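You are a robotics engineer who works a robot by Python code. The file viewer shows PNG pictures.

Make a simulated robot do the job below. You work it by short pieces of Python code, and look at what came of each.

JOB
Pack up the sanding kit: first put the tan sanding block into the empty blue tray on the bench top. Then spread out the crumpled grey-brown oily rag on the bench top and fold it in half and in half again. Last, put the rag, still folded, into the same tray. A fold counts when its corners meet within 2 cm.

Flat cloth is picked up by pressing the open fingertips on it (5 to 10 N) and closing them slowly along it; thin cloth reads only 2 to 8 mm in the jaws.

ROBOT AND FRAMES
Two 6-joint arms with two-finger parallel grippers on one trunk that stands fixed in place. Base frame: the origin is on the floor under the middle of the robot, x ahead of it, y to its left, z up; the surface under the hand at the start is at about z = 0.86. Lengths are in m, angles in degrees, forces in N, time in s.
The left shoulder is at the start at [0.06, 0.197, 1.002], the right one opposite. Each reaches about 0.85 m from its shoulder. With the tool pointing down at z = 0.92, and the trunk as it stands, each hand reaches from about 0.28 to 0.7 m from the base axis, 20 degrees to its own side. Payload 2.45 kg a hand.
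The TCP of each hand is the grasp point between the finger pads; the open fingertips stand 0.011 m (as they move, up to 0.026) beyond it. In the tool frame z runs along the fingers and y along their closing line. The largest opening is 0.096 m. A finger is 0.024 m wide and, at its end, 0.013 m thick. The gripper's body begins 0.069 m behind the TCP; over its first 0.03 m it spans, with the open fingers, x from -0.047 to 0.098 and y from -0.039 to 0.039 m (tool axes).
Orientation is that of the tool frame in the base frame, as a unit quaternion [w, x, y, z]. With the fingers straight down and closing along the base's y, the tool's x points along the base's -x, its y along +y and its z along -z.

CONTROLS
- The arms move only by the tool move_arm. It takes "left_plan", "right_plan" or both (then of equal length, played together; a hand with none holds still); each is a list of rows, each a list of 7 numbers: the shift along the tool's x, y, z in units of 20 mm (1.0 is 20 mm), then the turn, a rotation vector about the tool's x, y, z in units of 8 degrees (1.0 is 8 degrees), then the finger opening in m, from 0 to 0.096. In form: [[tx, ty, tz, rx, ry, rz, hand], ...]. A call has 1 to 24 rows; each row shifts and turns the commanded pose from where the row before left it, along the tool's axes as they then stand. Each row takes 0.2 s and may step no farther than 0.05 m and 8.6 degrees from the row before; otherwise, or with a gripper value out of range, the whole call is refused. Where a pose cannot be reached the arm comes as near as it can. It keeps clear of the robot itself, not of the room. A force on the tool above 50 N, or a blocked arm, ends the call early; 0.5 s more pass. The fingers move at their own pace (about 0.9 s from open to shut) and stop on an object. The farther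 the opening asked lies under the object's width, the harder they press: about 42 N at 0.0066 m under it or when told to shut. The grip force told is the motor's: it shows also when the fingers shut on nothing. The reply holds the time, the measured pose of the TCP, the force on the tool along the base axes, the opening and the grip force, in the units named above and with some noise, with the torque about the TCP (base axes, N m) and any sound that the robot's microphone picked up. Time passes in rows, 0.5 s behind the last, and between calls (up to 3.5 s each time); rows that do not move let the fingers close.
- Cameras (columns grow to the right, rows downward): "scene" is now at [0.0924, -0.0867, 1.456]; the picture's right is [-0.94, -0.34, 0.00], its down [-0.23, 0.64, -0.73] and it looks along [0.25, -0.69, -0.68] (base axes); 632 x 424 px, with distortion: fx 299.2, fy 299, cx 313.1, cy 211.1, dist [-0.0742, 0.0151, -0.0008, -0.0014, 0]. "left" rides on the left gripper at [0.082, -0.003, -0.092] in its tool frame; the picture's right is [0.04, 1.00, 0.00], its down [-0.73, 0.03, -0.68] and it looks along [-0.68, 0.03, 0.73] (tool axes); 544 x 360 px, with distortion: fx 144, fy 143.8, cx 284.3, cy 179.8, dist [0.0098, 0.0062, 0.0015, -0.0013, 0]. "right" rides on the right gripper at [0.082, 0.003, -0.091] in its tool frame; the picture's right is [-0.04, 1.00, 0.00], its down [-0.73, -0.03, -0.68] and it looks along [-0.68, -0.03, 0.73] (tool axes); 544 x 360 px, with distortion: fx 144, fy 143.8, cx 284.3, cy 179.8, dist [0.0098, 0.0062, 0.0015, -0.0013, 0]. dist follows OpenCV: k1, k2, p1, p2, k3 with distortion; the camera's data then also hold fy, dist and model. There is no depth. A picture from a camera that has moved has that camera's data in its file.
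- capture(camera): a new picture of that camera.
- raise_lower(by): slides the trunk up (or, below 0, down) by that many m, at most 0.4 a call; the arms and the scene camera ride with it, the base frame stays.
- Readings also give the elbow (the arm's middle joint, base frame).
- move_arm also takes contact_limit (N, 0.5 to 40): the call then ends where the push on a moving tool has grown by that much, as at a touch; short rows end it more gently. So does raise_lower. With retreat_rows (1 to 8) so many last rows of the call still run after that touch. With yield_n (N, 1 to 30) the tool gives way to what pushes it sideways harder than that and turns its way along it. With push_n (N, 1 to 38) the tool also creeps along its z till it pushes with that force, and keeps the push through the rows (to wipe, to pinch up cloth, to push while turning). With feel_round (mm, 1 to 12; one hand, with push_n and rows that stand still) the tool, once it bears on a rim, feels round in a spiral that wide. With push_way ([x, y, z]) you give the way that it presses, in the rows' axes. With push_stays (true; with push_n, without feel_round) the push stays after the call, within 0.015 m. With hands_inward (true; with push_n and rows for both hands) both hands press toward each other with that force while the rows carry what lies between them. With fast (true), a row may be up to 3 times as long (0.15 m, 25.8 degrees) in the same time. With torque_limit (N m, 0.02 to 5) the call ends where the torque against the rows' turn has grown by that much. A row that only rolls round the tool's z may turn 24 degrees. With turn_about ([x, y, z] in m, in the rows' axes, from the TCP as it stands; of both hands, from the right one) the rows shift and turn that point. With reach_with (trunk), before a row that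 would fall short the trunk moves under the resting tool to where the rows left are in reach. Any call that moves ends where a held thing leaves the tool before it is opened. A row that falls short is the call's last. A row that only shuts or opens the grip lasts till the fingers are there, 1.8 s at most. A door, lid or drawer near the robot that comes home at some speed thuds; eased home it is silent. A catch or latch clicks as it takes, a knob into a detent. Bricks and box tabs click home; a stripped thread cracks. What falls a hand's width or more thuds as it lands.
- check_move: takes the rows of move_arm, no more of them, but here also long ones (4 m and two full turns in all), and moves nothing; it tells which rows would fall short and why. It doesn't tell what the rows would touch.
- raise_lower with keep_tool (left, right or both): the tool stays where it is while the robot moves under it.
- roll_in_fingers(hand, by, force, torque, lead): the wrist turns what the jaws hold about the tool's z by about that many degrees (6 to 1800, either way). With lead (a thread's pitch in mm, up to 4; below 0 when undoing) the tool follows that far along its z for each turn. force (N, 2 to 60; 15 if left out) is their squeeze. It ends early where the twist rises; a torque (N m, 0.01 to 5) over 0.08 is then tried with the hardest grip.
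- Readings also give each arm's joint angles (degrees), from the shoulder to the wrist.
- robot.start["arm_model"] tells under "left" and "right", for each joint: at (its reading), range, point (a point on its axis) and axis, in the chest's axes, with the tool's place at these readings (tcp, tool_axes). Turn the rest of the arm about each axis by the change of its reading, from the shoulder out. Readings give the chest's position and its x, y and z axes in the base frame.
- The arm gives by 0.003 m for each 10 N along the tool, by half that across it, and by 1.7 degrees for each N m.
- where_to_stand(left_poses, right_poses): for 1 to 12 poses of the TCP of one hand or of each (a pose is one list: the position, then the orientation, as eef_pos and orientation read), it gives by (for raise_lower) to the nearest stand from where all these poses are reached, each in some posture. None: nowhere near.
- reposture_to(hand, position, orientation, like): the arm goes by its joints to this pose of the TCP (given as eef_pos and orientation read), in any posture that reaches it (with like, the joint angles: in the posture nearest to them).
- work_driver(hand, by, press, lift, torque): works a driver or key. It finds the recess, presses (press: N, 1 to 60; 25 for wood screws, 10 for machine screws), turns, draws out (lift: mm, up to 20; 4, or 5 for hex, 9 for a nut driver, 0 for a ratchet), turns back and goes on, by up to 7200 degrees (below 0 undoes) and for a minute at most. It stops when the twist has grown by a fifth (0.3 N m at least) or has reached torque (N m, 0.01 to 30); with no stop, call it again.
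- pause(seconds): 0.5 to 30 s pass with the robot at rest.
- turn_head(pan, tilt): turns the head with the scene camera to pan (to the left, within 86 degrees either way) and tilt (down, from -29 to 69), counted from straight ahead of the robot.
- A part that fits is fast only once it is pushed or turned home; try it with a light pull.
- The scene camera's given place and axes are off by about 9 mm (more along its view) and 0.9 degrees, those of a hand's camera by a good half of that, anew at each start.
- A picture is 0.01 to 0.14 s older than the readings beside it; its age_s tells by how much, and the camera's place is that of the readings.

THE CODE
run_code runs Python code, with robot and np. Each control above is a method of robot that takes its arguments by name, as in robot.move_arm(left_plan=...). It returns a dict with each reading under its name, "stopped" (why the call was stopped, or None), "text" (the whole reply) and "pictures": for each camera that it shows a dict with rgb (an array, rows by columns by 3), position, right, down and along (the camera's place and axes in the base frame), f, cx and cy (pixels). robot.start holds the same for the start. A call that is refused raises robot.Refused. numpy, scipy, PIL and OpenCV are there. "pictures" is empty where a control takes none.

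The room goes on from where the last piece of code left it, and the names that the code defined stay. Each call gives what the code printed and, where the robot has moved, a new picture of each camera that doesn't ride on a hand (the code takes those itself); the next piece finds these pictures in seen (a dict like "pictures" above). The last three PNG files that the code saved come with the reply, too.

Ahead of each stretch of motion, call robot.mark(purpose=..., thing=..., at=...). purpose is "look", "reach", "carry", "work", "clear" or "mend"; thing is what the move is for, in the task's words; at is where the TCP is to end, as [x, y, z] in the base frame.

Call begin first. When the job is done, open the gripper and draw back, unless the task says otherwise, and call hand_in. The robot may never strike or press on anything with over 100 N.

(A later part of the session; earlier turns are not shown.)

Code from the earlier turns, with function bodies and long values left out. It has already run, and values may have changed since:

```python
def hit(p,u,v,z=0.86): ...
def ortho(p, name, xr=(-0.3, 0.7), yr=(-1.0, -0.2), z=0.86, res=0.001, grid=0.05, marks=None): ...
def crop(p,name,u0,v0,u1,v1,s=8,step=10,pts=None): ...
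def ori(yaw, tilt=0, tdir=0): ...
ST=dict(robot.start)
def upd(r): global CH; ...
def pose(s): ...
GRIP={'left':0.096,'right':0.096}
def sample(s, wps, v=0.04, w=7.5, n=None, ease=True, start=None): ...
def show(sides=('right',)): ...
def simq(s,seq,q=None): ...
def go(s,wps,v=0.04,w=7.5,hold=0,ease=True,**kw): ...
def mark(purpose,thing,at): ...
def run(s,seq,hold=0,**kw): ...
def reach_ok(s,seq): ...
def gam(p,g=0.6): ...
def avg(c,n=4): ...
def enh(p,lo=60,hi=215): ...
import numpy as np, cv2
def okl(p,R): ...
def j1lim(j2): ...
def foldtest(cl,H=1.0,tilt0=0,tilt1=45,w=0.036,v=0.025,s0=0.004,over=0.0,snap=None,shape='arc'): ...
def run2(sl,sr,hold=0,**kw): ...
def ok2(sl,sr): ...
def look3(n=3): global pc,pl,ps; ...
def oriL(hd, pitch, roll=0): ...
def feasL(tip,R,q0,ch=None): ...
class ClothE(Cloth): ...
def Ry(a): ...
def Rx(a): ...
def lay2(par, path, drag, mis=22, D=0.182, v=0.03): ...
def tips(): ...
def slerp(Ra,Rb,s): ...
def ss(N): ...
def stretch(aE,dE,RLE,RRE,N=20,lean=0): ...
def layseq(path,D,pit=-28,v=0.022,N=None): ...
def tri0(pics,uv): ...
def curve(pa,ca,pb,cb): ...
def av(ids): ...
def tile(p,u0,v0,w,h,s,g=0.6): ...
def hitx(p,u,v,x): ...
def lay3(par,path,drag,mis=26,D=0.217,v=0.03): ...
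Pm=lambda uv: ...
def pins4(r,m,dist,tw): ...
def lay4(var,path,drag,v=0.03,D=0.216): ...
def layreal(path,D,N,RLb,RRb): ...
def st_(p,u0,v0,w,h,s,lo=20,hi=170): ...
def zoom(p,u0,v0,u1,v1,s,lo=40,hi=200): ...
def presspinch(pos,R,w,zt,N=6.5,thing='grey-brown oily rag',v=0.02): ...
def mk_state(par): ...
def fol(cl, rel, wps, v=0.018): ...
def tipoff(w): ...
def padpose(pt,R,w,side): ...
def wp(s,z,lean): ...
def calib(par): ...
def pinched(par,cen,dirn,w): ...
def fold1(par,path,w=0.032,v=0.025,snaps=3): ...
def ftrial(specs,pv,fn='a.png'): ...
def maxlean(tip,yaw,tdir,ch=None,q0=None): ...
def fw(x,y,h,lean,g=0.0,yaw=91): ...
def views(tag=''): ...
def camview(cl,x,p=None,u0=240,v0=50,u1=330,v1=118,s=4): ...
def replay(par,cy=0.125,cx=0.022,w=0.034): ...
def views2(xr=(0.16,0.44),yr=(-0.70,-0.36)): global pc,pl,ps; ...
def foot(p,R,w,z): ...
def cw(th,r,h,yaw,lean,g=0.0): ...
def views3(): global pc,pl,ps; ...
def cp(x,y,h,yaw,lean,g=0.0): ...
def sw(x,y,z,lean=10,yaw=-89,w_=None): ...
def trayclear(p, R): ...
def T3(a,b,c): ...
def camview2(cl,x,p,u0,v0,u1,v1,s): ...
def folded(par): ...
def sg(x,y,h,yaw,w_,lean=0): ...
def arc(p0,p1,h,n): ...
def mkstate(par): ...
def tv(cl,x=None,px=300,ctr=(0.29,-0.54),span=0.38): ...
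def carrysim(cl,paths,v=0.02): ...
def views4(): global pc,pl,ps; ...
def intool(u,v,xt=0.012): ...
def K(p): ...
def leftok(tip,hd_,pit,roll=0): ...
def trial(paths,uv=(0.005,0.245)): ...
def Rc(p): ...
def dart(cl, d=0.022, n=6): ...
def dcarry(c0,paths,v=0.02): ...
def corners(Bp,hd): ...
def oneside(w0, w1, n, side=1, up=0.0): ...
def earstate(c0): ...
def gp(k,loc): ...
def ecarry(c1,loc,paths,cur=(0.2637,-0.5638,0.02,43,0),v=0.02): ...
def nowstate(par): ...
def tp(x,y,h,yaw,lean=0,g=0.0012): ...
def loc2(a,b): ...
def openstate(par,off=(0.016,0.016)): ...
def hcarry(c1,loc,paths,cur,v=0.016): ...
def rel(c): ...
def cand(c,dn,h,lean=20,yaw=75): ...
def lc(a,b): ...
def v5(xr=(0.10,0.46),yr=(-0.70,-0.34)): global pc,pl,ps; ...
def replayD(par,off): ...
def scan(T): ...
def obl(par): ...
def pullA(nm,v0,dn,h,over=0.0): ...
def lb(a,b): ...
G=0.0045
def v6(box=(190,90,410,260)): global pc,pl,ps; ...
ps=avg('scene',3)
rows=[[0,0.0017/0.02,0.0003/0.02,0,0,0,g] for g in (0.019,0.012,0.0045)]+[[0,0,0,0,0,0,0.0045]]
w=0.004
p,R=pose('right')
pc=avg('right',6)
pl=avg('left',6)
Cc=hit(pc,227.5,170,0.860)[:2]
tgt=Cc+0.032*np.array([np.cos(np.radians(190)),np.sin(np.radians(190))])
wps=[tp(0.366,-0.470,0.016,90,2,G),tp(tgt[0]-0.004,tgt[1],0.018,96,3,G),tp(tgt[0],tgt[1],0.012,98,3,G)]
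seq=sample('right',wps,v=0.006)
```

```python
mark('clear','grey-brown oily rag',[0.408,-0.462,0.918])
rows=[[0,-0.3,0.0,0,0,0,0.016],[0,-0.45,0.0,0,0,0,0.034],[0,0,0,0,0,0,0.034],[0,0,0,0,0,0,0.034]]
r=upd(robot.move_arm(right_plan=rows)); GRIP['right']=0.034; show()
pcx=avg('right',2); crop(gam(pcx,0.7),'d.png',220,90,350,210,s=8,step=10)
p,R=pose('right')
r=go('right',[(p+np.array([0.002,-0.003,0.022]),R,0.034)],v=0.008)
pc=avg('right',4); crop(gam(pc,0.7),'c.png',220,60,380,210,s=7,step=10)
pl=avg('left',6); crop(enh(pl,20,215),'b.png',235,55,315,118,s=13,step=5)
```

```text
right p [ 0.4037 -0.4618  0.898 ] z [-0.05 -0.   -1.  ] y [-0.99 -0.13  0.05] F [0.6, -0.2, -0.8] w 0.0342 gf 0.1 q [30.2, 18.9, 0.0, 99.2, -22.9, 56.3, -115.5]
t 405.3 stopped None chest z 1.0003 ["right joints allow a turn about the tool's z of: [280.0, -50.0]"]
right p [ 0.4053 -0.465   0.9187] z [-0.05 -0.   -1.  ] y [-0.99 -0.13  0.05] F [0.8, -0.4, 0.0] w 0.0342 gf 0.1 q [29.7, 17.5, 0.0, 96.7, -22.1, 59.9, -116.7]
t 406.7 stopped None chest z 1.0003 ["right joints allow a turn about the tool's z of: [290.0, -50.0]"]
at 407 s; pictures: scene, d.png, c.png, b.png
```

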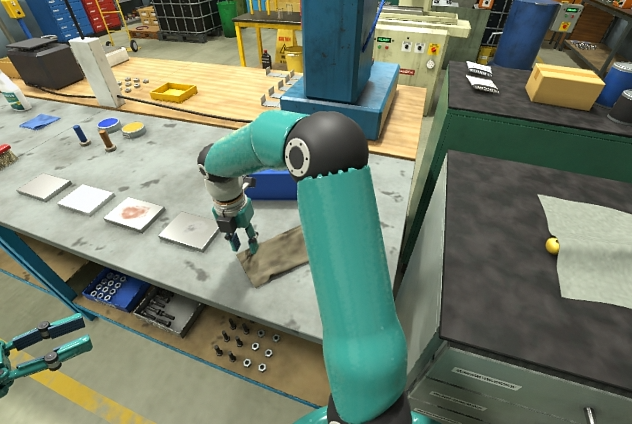

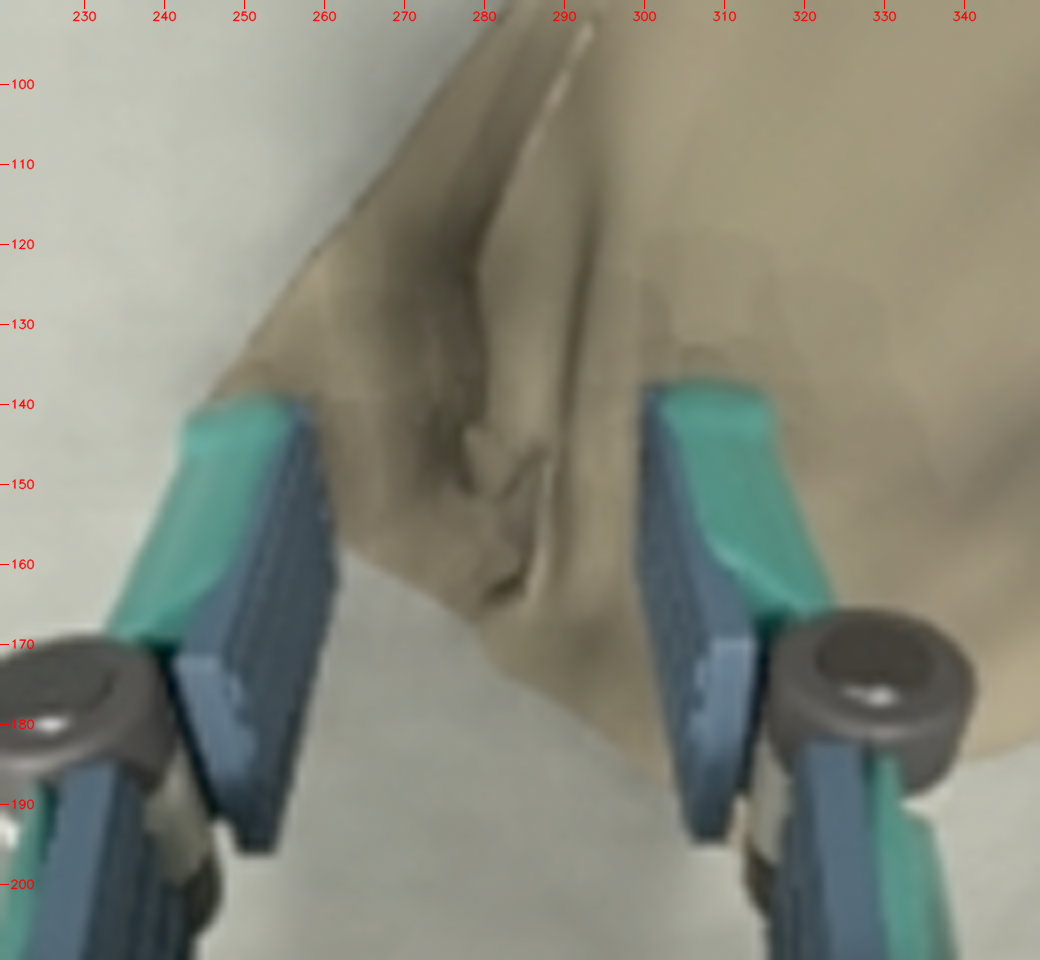

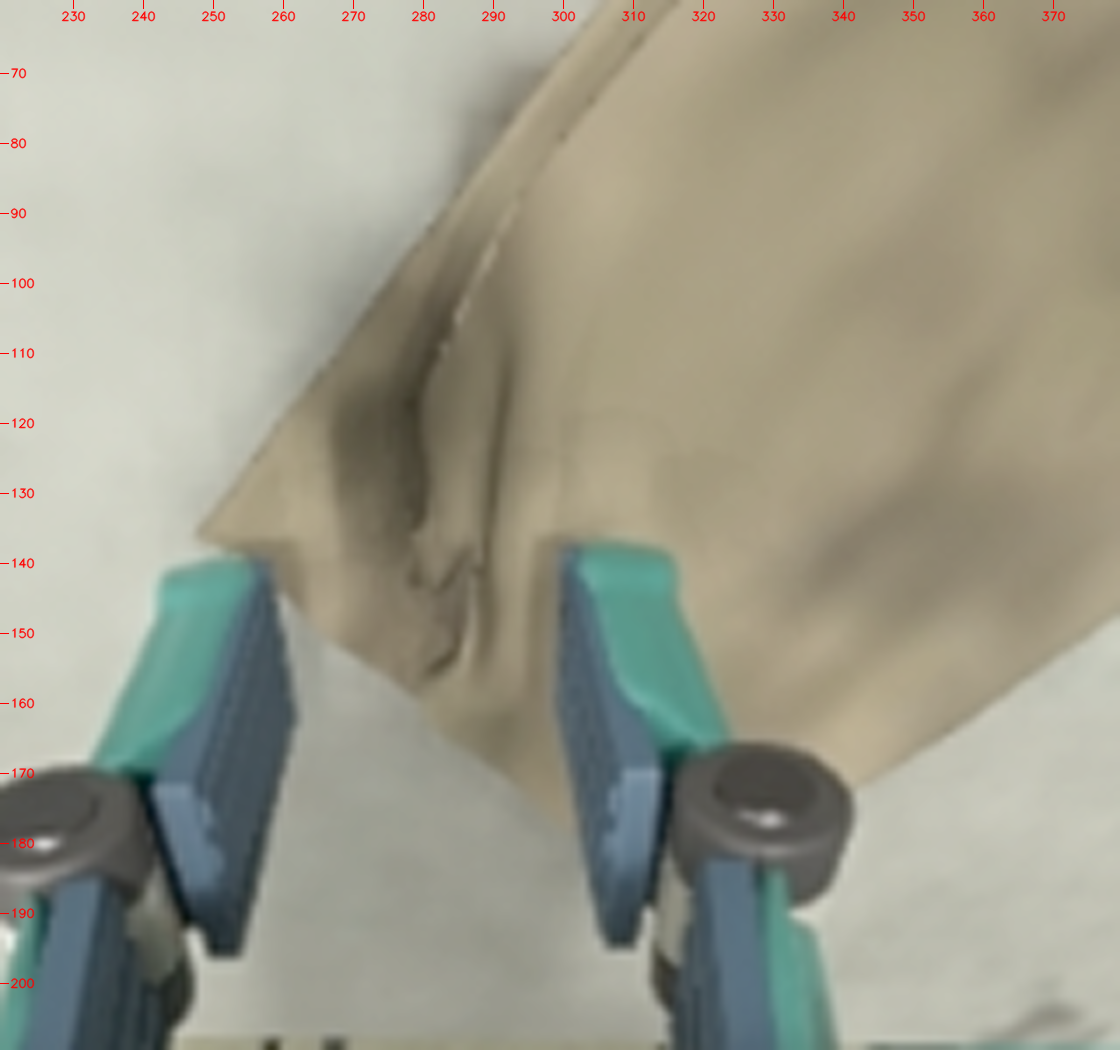

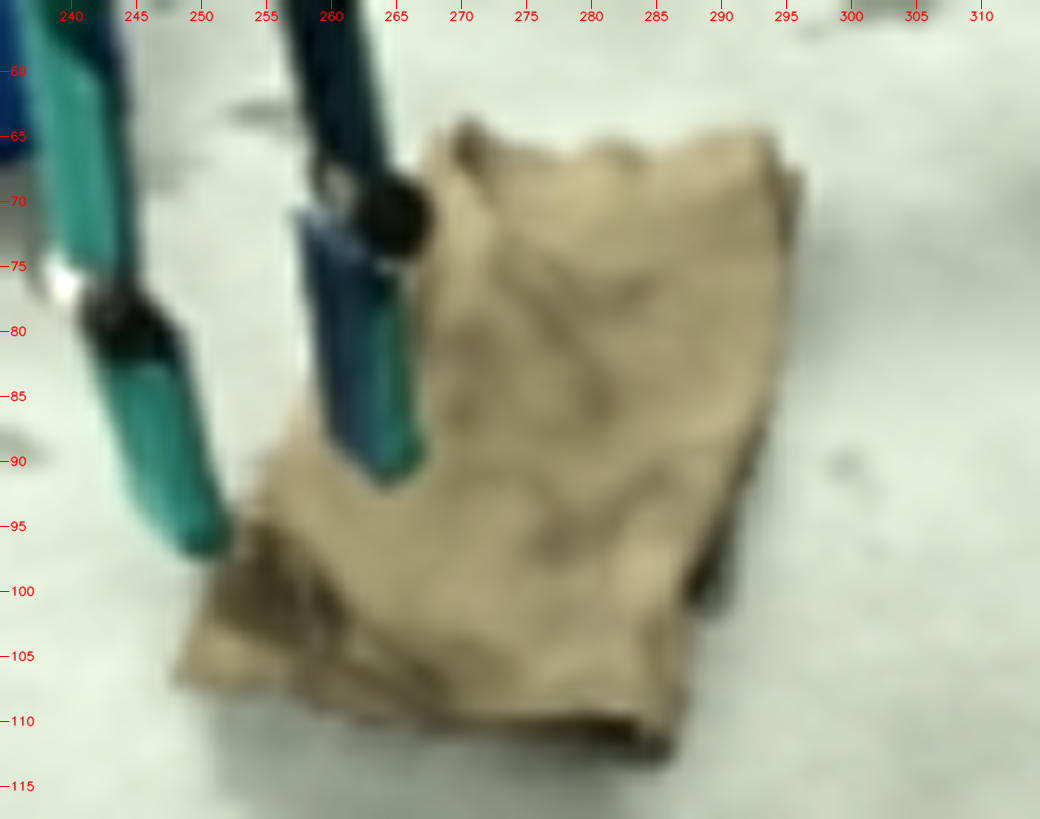

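```python
rg=hit(pc,288,139,0.877); print(rg,hit(pc,279,143,0.865),hit(pc,247.5,136,0.860))
R=ori(98); w=0.028
c=rg[:2]+np.array([0.002,0.0])
tg=np.r_[c,0.8675+tipoff(w)]
mark('mend','grey-brown oily rag',tg)
r=go('right',[(tg+[0,0,0.012],R,w),(tg,R,w)],v=0.008)
pc=avg('right',3); crop(gam(pc,0.7),'c.png',220,90,350,210,s=8,step=10)
p,R=pose('right'); print([ (p+R[:,1]*s*w/2+R[:,2]*tipoff(w)).round(4) for s in (-1,1)])
```

```text
[ 0.39636616 -0.46626496  0.877     ] [ 0.4037973  -0.45510699  0.865     ] [ 0.43703071 -0.45837105  0.86      ]
right p [ 0.3997 -0.4662  0.8932] z [ 0.  0. -1.] y [-0.99 -0.14 -0.  ] F [0.0, 0.7, -0.3] w 0.0281 gf 0.1 q [32.3, 17.3, 0.0, 102.1, -21.4, 51.6, -118.5]
t 408.3 stopped None chest z 1.0003 ["right joints allow a turn about the tool's z of: [290.0, -50.0]"]
[array([ 0.4136, -0.4641,  0.8684]), array([ 0.3859, -0.4681,  0.8684])]
at 408 s; pictures: scene, c.png
```

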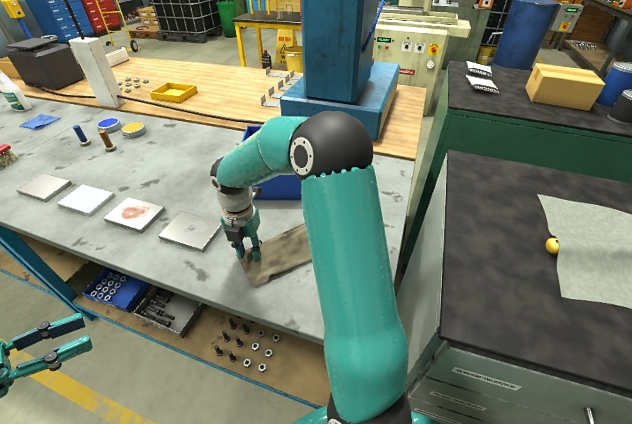

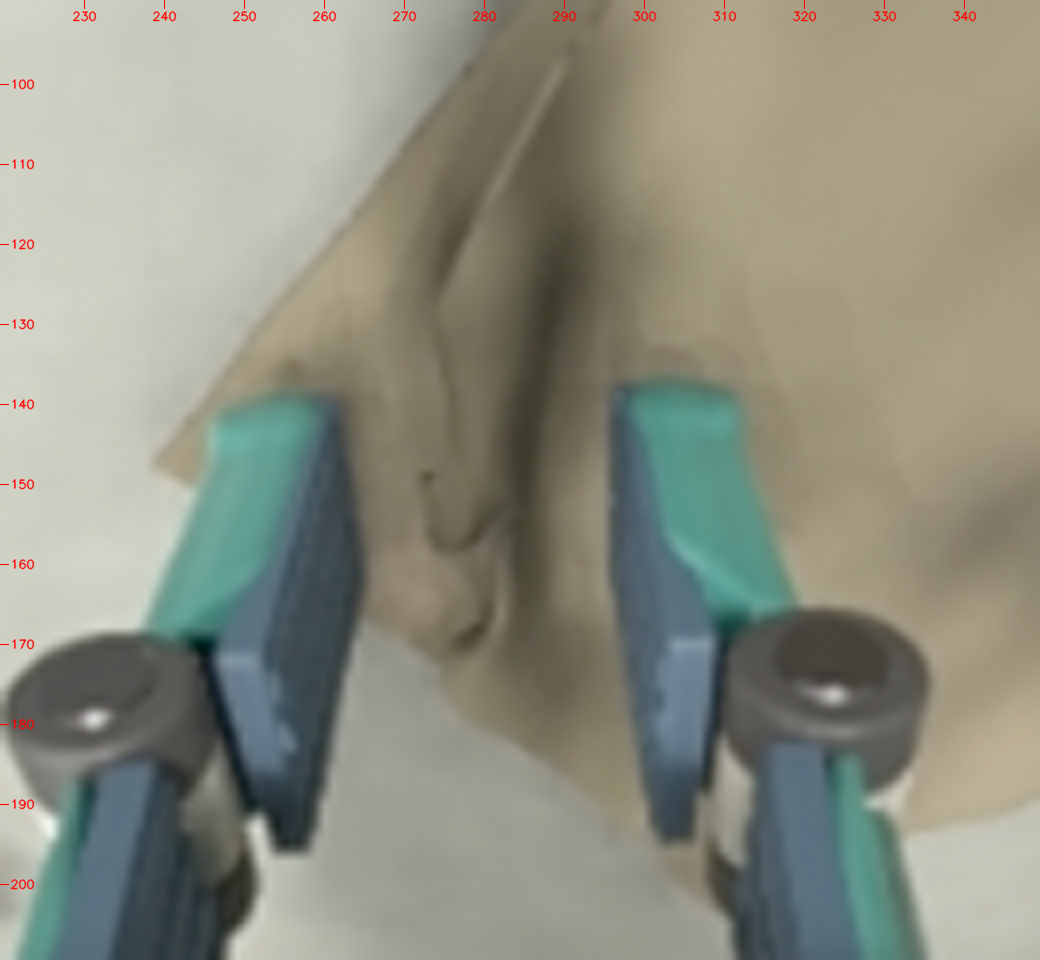

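```python
rows=[[0,0.0012/0.02,0.0,0,0,0,g] for g in (0.019,0.012,0.0048)]+[[0,0,0,0,0,0,0.0048]]
r=upd(robot.move_arm(right_plan=rows)); GRIP['right']=0.0048; G=0.0048; show()
p,R=pose('right'); t_=p+R[:,2]*0.026; print(t_)
if ST['right_grip_force']>2:
    wps=[tp(t_[0]-0.001,t_[1],0.014,98,-15,G),tp(t_[0]-0.003,t_[1],0.021,98,-45,G)]
    seq=sample('right',wps,v=0.01,w=6.5); print(reach_ok('right',seq),simq('right',seq)[-1].round(0))
    mark('mend','grey-brown oily rag',wps[-1][0])
    r=run('right',seq)
pc=avg('right',3); crop(gam(pc,0.7),'c.png',200,70,360,210,s=7,step=10)
pl=avg('left',6); crop(enh(pl,10,205),'b.png',240,70,300,118,s=17,step=5)
```

```text
right p [ 0.3946 -0.4657  0.8942] z [ 0.  0. -1.] y [-0.99 -0.14 -0.  ] F [0.1, -0.7, 0.2] w 0.0029 gf 17.3 q [32.6, 16.8, 0.0, 102.8, -21.5, 51.3, -118.6]
t 409.4 stopped None chest z 1.0003 ["right joints allow a turn about the tool's z of: [290.0, -50.0]"]
[ 0.39462895 -0.46558741  0.86820026]
CHECK right hand would fall short: row 6, 7, 8 (row 6: joint 6 at its end (1 is at the shoulder); short by 0.002 m and 4.0 degrees; another posture of the arm reaches the last pose; with reach_with the robot looks for a place from which the rows are in reach)
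False [  48.    4.    0.  123.   30.   23. -172.   32.]
right p [ 0.3808 -0.4661  0.9012] z [ 0.48  0.06 -0.88] y [-0.87 -0.12 -0.48] F [-0.5, -1.1, 0.6] w 0.0029 gf 17.0 q [47.5, 5.8, 0.0, 121.5, 27.2, 24.4, -172.7]
t 410.9 stopped None chest z 1.0003 ['right hand out of reach, approached as far as the arm can: row 6 (row 6: joint 6 at its end (1 is at the shoulder); short by 0.003 m and 4.0 degrees)', "right joints allow a turn about the tool's z of: [340.0, 0.0]"]
at 411 s; pictures: scene, c.png, b.png
```

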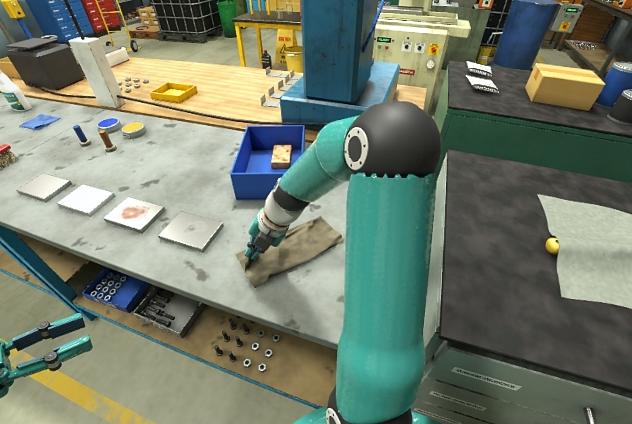

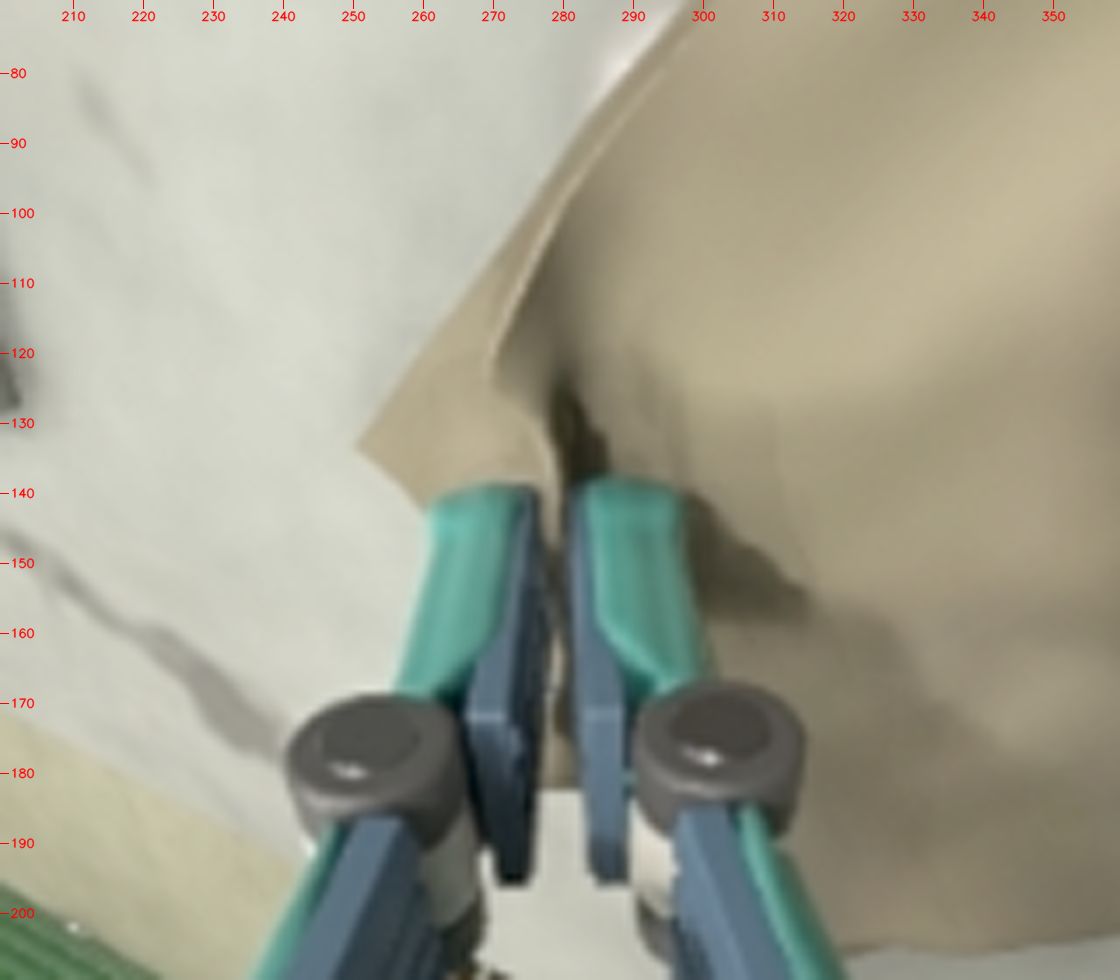

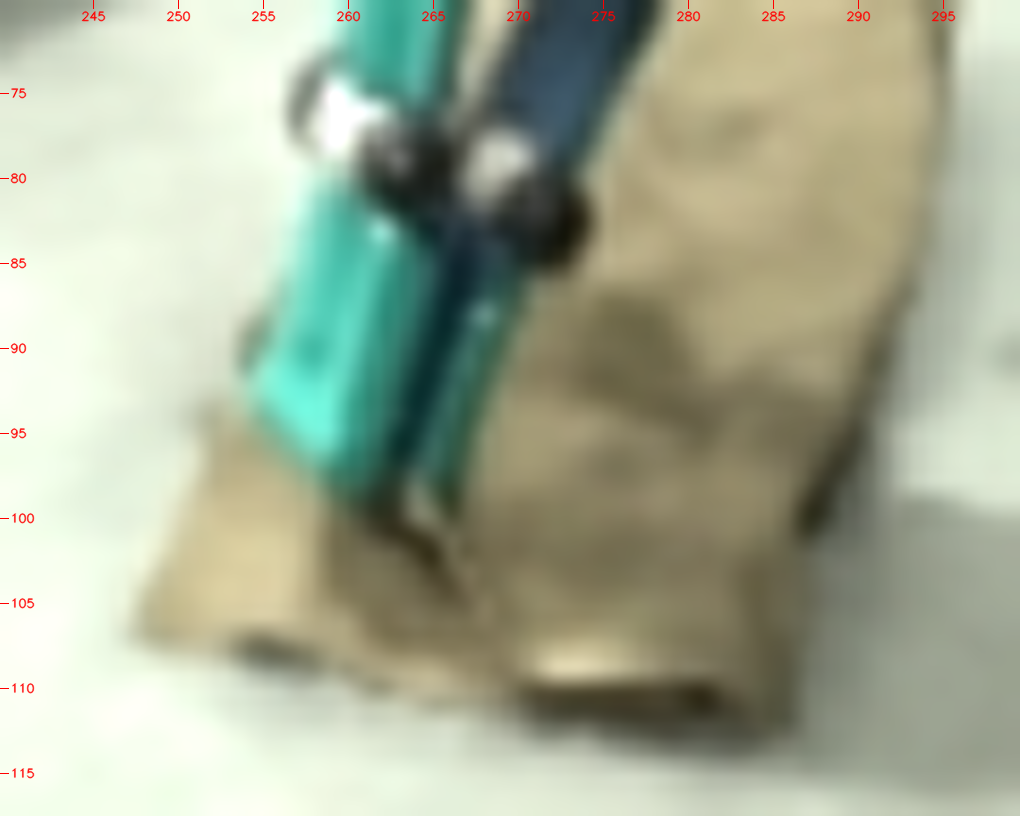

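```python
best=None
for yaw,lean in [(86,-42),(82,-42),(78,-42),(82,-38),(78,-38)]:
    wps=[tp(0.391,-0.465,0.024,yaw,lean,G)]; seq=sample('right',wps,v=0.01,w=6.5); q=simq('right',seq)[-1]; print(yaw,lean,q.round(0))
    if best is None and q[6]>-170 and q[7]<1: best=(wps,seq)
wps,seq=best
if reach_ok('right',seq):
    mark('mend','grey-brown oily rag',wps[-1][0])
    r=run('right',seq)
    rows=[[0,-0.4,0.0,0,0,0,0.021],[0,-0.5,0.0,0,0,0,0.041],[0,0,0,0,0,0,0.041],[0,0,0,0,0,0,0.041]]
    r=upd(robot.move_arm(right_plan=rows)); GRIP['right']=0.041; show()
pc=avg('right',3); crop(gam(pc,0.7),'c.png',200,70,360,210,s=7,step=10)
pl=avg('left',6); crop(enh(pl,10,205),'b.png',240,70,300,118,s=17,step=5)
```

```text
86 -42 [  46.    2.    0.  129.   39.   13. -172.   20.]
82 -42 [  45.    1.    0.  131.   43.   10. -172.   18.]
78 -42 [  44.    1.    0.  132.   47.    6. -172.   17.]
82 -38 [  46.    1.    0.  130.   42.   11. -172.   10.]
78 -38 [  44.    1.    0.  132.   46.    7. -172.    9.]
Traceback (most recent call last):
  File "code270", line 5, in <module>
    wps,seq=best
    ^^^^^^^
TypeError: cannot unpack non-iterable NoneType object
at 411 s; pictures: none, as the robot has not moved
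```

```python
wps=[tp(0.390,-0.4655,0.029,92,-28,G)]; seq=sample('right',wps,v=0.006,w=6.5); print(simq('right',seq)[-1].round(0))
if reach_ok('right',seq):
    mark('mend','grey-brown oily rag',wps[-1][0])
    r=run('right',seq)
    rows=[[0,-0.4,0.0,0,0,0,0.021],[0,-0.4,0.0,0,0,0,0.038],[0,0,0,0,0,0,0.038],[0,0,0,0,0,0,0.038]]
    print(robot.check_move(right_plan=rows)['text'][:200])
    r=upd(robot.move_arm(right_plan=rows)); GRIP['right']=0.038; show()
pc=avg('right',3); crop(gam(pc,0.7),'c.png',200,60,360,200,s=7,step=10)
pl=avg('left',6); crop(enh(pl,10,205),'b.png',240,70,300,118,s=17,step=5)
```

```text
[  46.    3.    0.  123.   21.   23. -160.    0.]
right p [ 0.3784 -0.4656  0.9117] z [ 0.47  0.02 -0.88] y [-0.88 -0.04 -0.47] F [0.1, -0.6, 0.1] w 0.0029 gf 16.9 q [46.0, 3.4, 0.0, 122.4, 21.1, 23.1, -160.6]
t 412.1 stopped None chest z 1.0003 ["right joints allow a turn about the tool's z of: [330.0, -10.0]"]
every row is in reach
right p [ 0.3936 -0.4668  0.9179] z [ 0.47  0.02 -0.88] y [-0.88 -0.04 -0.47] F [0.2, 0.4, -0.4] w 0.0384 gf 0.1 q [43.5, 4.2, 0.0, 119.9, 16.4, 24.2, -154.0]
t 413.1 stopped None chest z 1.0003 ["right joints allow a turn about the tool's z of: [320.0, -20.0]"]
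at 413 s; pictures: scene, c.png, b.png
```

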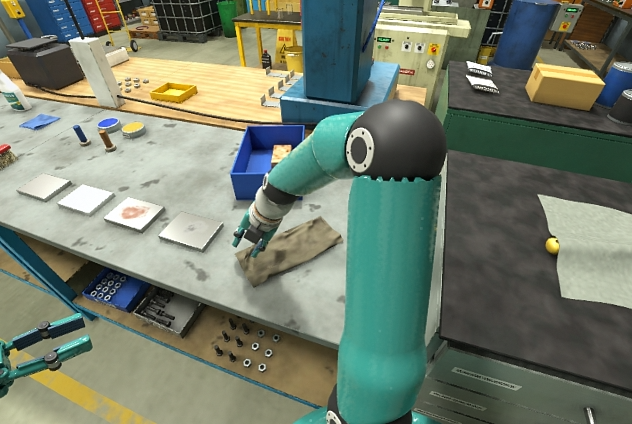

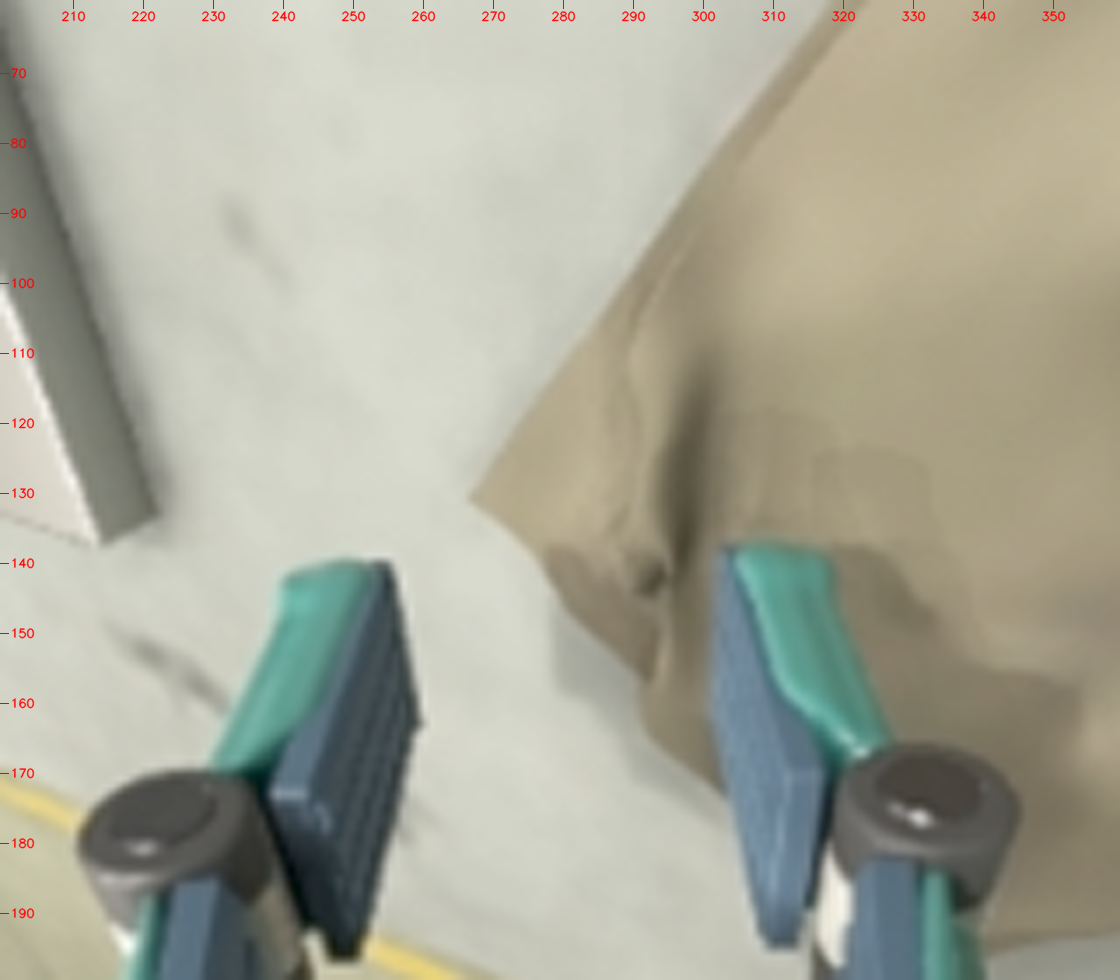

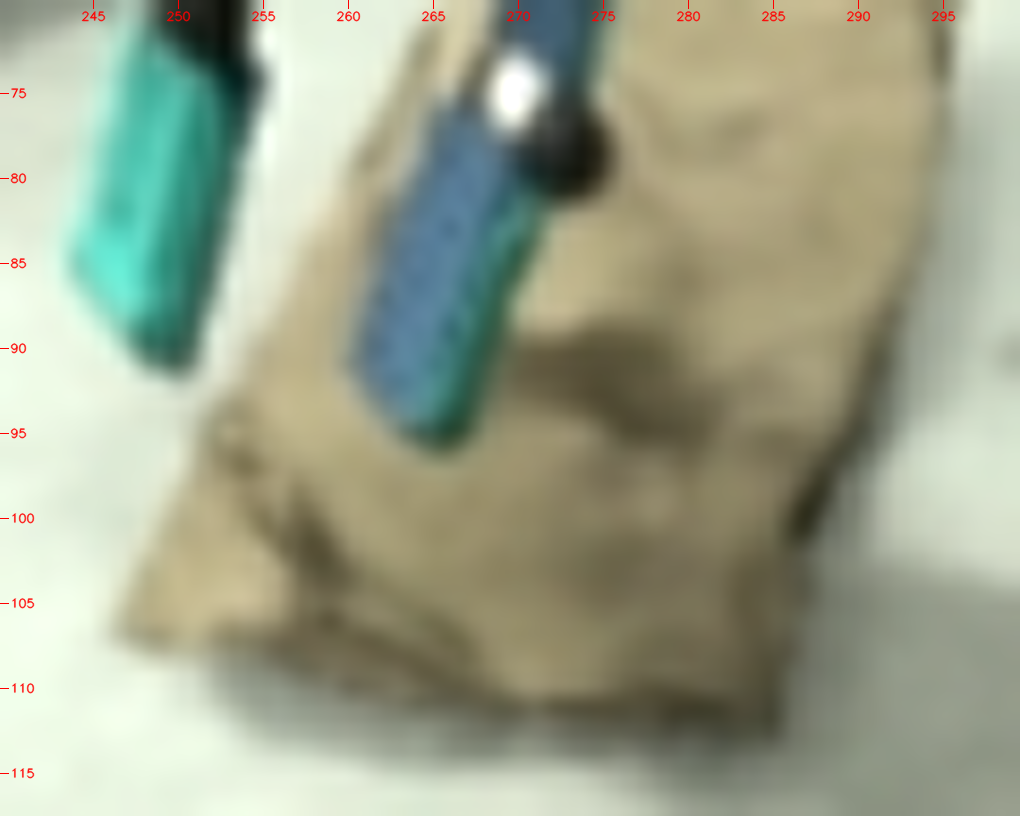

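```python
pc=avg('right',20); crop(enh(pc,60,200),'c.png',260,85,320,180,s=12,step=5)
pl=avg('left',20); crop(enh(pl,30,190),'b.png',243,88,278,116,s=28,step=5)
ps=avg('scene',10); crop(enh(ps,20,190),'a.png',228,240,278,292,s=18,step=5)
```

```text
at 413 s; pictures: c.png, b.png, a.png
```

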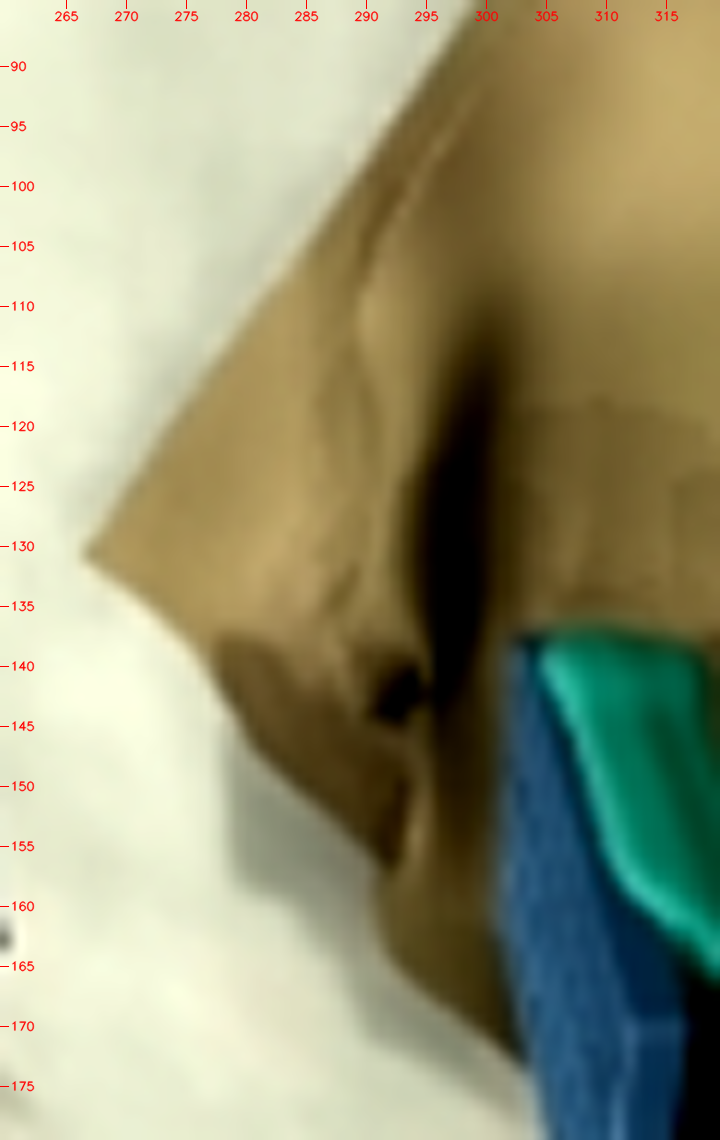

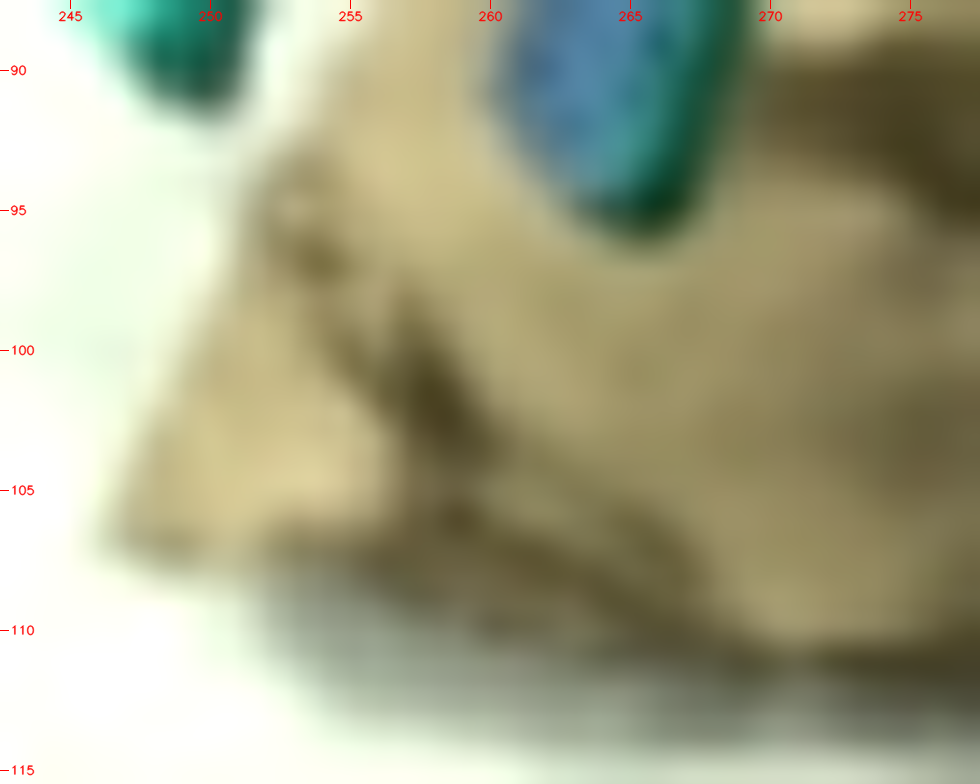

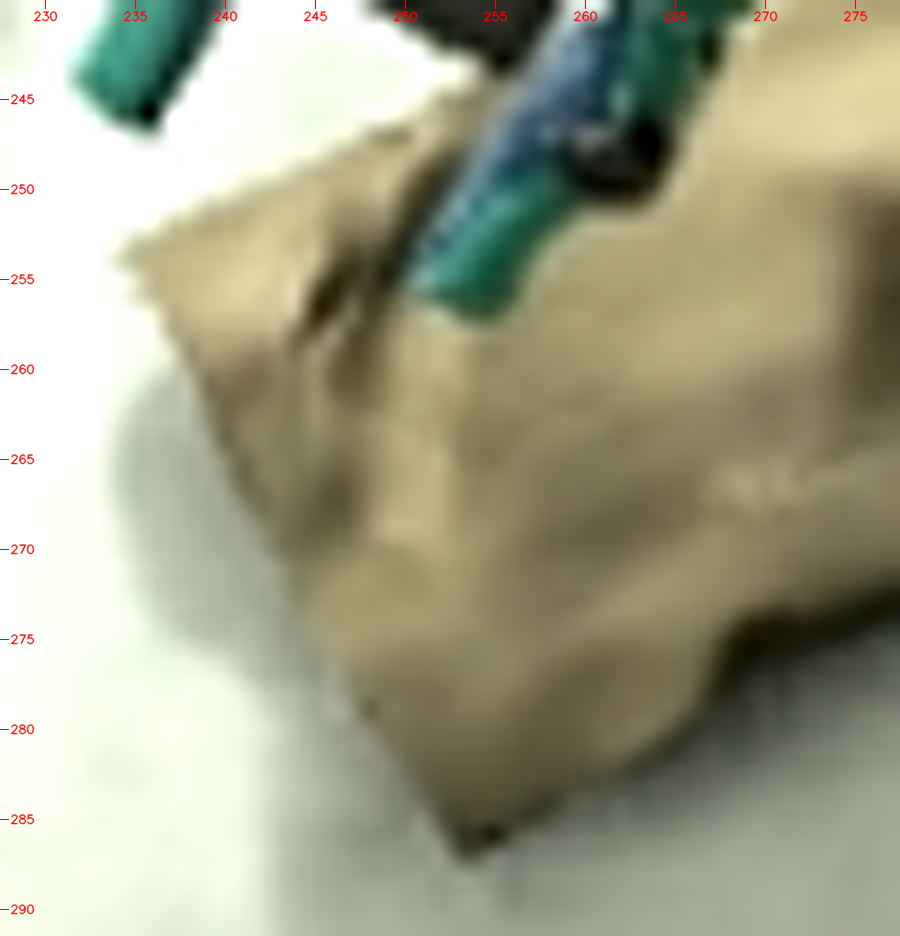

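```python
print('C',T3((266.3,130.7),(234,253.7),(246,107)),hit(pc,266.3,130.7,0.860))
for nm,uv in dict(tip=(287,138),ridge=(294,132),base=(301,130),h1=(289.5,110),h2=(291,162),kink=(293,143)).items():
    print(nm,[hit(pc,*uv,z)[:2].round(3).tolist() for z in (0.863,0.870,0.877)])
print('ridge',T3((294,133),(248,254.5),(257,98.5)),'tip',T3((287,138),(244.5,256),(254.5,101)))
ortho(pc,'c.png',xr=(0.34,0.46),yr=(-0.52,-0.40),z=0.864,res=0.00013,grid=0.01)
ortho(ps,'a.png',xr=(0.34,0.46),yr=(-0.52,-0.40),z=0.864,res=0.00013,grid=0.01);
```

```text
C ([0.441, -0.461, 0.862], np.float64(0.0022)) [ 0.44424941 -0.46031133  0.86      ]
tip [[0.416, -0.459], [0.413, -0.463], [0.409, -0.467]]
ridge [[0.408, -0.468], [0.405, -0.471], [0.402, -0.475]]
base [[0.401, -0.471], [0.398, -0.475], [0.396, -0.478]]
h1 [[0.414, -0.488], [0.411, -0.491], [0.407, -0.493]]
h2 [[0.41, -0.429], [0.407, -0.435], [0.404, -0.44]]
kink [[0.409, -0.455], [0.406, -0.459], [0.403, -0.464]]
ridge ([0.403, -0.468, 0.871], np.float64(0.0048)) tip ([0.411, -0.462, 0.869], np.float64(0.0052))
at 413 s; pictures: c.png, a.png
```

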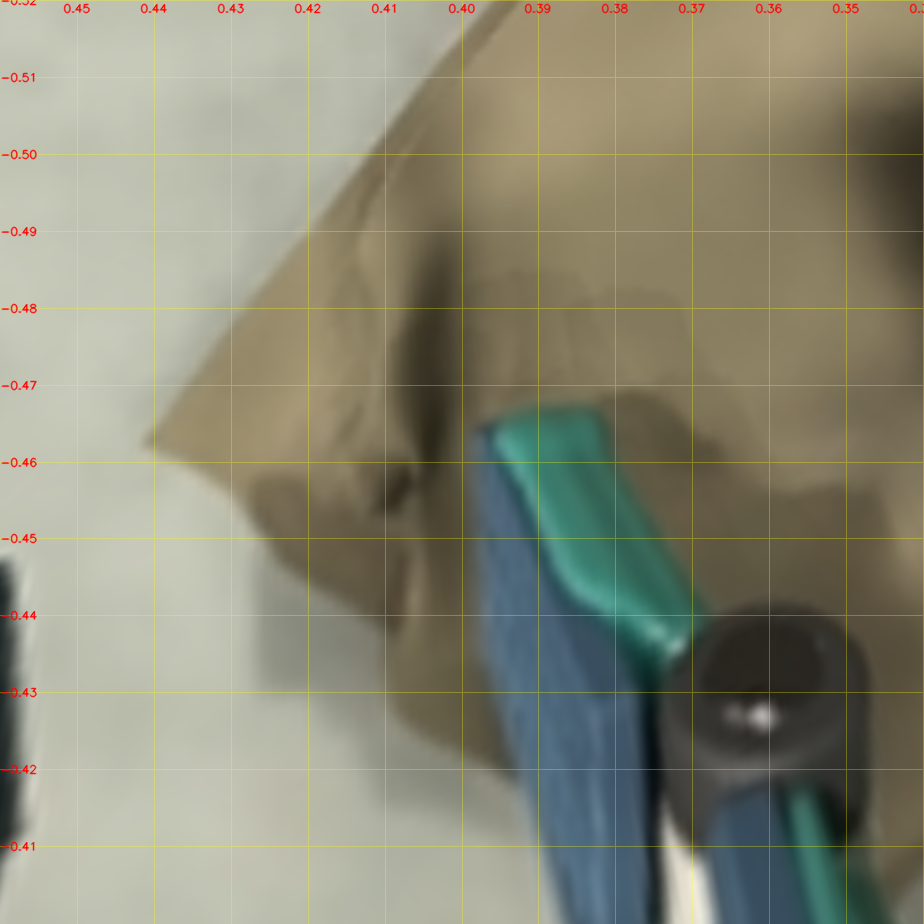

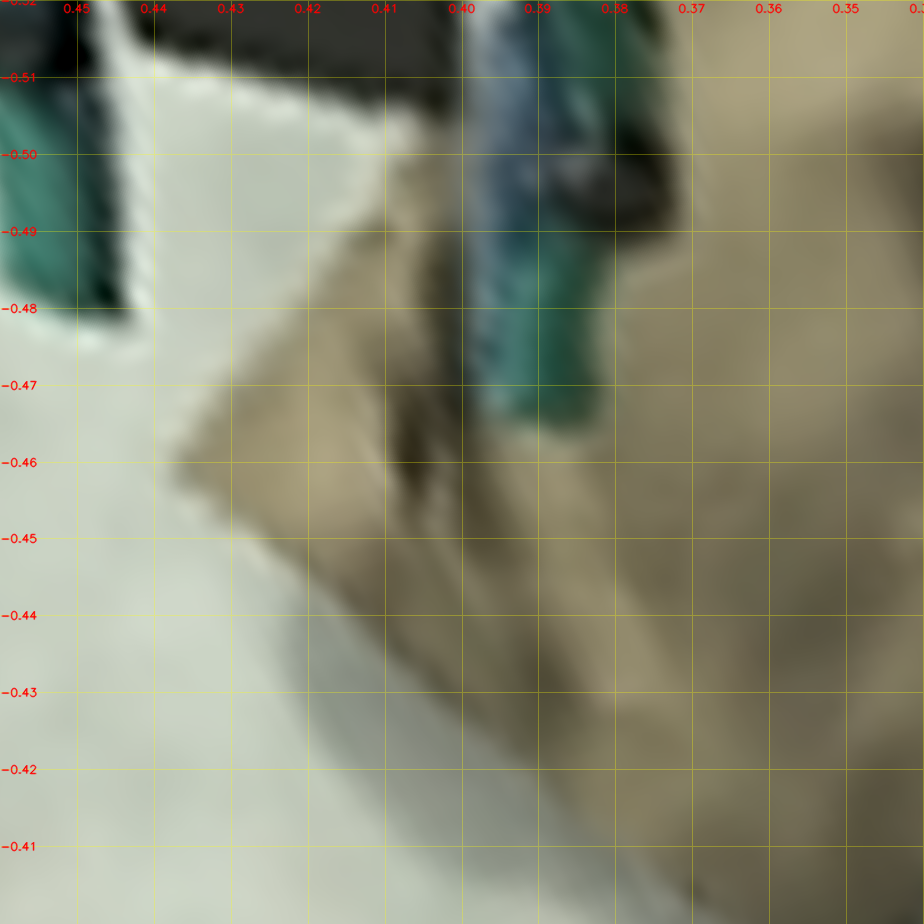

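```python
w=0.03; u=np.array([np.cos(np.radians(8)),np.sin(np.radians(8))]); R=ori(98,-2.5,188)
def fp(s,z,w=0.03): 
    pt=np.r_[np.array([0.4015,-0.4640])+s*u,z]; return (padpose(pt,R,w,-1),R,w)
wps=[fp(0.0,0.886),fp(0.0,0.876),fp(0.003,0.870),fp(0.007,0.8665)]
seq=sample('right',wps[:1],v=0.012,w=7)+sample('right',wps[1:],v=0.004,start=wps[0][:2],ease=False)
seq=[(a,b,0.03) for a,b,_ in seq]
print(len(seq),reach_ok('right',seq))
mark('mend','grey-brown oily rag',wps[-1][0])
r=run('right',seq)
pc=avg('right',3); crop(gam(pc,0.7),'a.png',210,90,340,200,s=8,step=10)
r=upd(robot.move_arm(right_plan=[[0,0,0,0,0,0,0.03]]*5,push_n=3.5)); show(); print(ST['right_mean force'],ST['right_ft_torque'])
p,R_=pose('right'); print([ (p+R_[:,1]*s*w/2+R_[:,2]*tipoff(w)).round(4) for s in (-1,1)])
pc=avg('right',3); crop(gam(pc,0.7),'c.png',210,90,340,200,s=8,step=10)
pl=avg('left',6); crop(enh(pl,10,205),'b.png',238,80,290,118,s=19,step=5)
```

```text
12 True
right p [ 0.3926 -0.4664  0.8909] z [ 0.04  0.01 -1.  ] y [-0.99 -0.14 -0.05] F [0.5, -0.1, 0.3] w 0.0304 gf 0.0 q [33.7, 15.4, 0.0, 105.4, -20.1, 47.6, -119.8]
t 415.8 stopped None chest z 1.0003 ["right joints allow a turn about the tool's z of: [290.0, -50.0]"]
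right p [ 0.3924 -0.4641  0.8887] z [ 0.04  0.01 -1.  ] y [-0.99 -0.13 -0.05] F [-0.2, 0.2, 3.7] w 0.0304 gf 0.8 q [33.8, 15.7, 0.0, 105.6, -20.4, 47.1, -119.5]
t 416.9 stopped None chest z 1.0004 ["right joints allow a turn about the tool's z of: [290.0, -50.0]"]
[0.01, -0.11, 1.54] [0.01, 0.06, -0.02]
[array([ 0.4084, -0.4619,  0.8647]), array([ 0.3787, -0.466 ,  0.8634])]
at 417 s; pictures: scene, a.png, c.png, b.png
```

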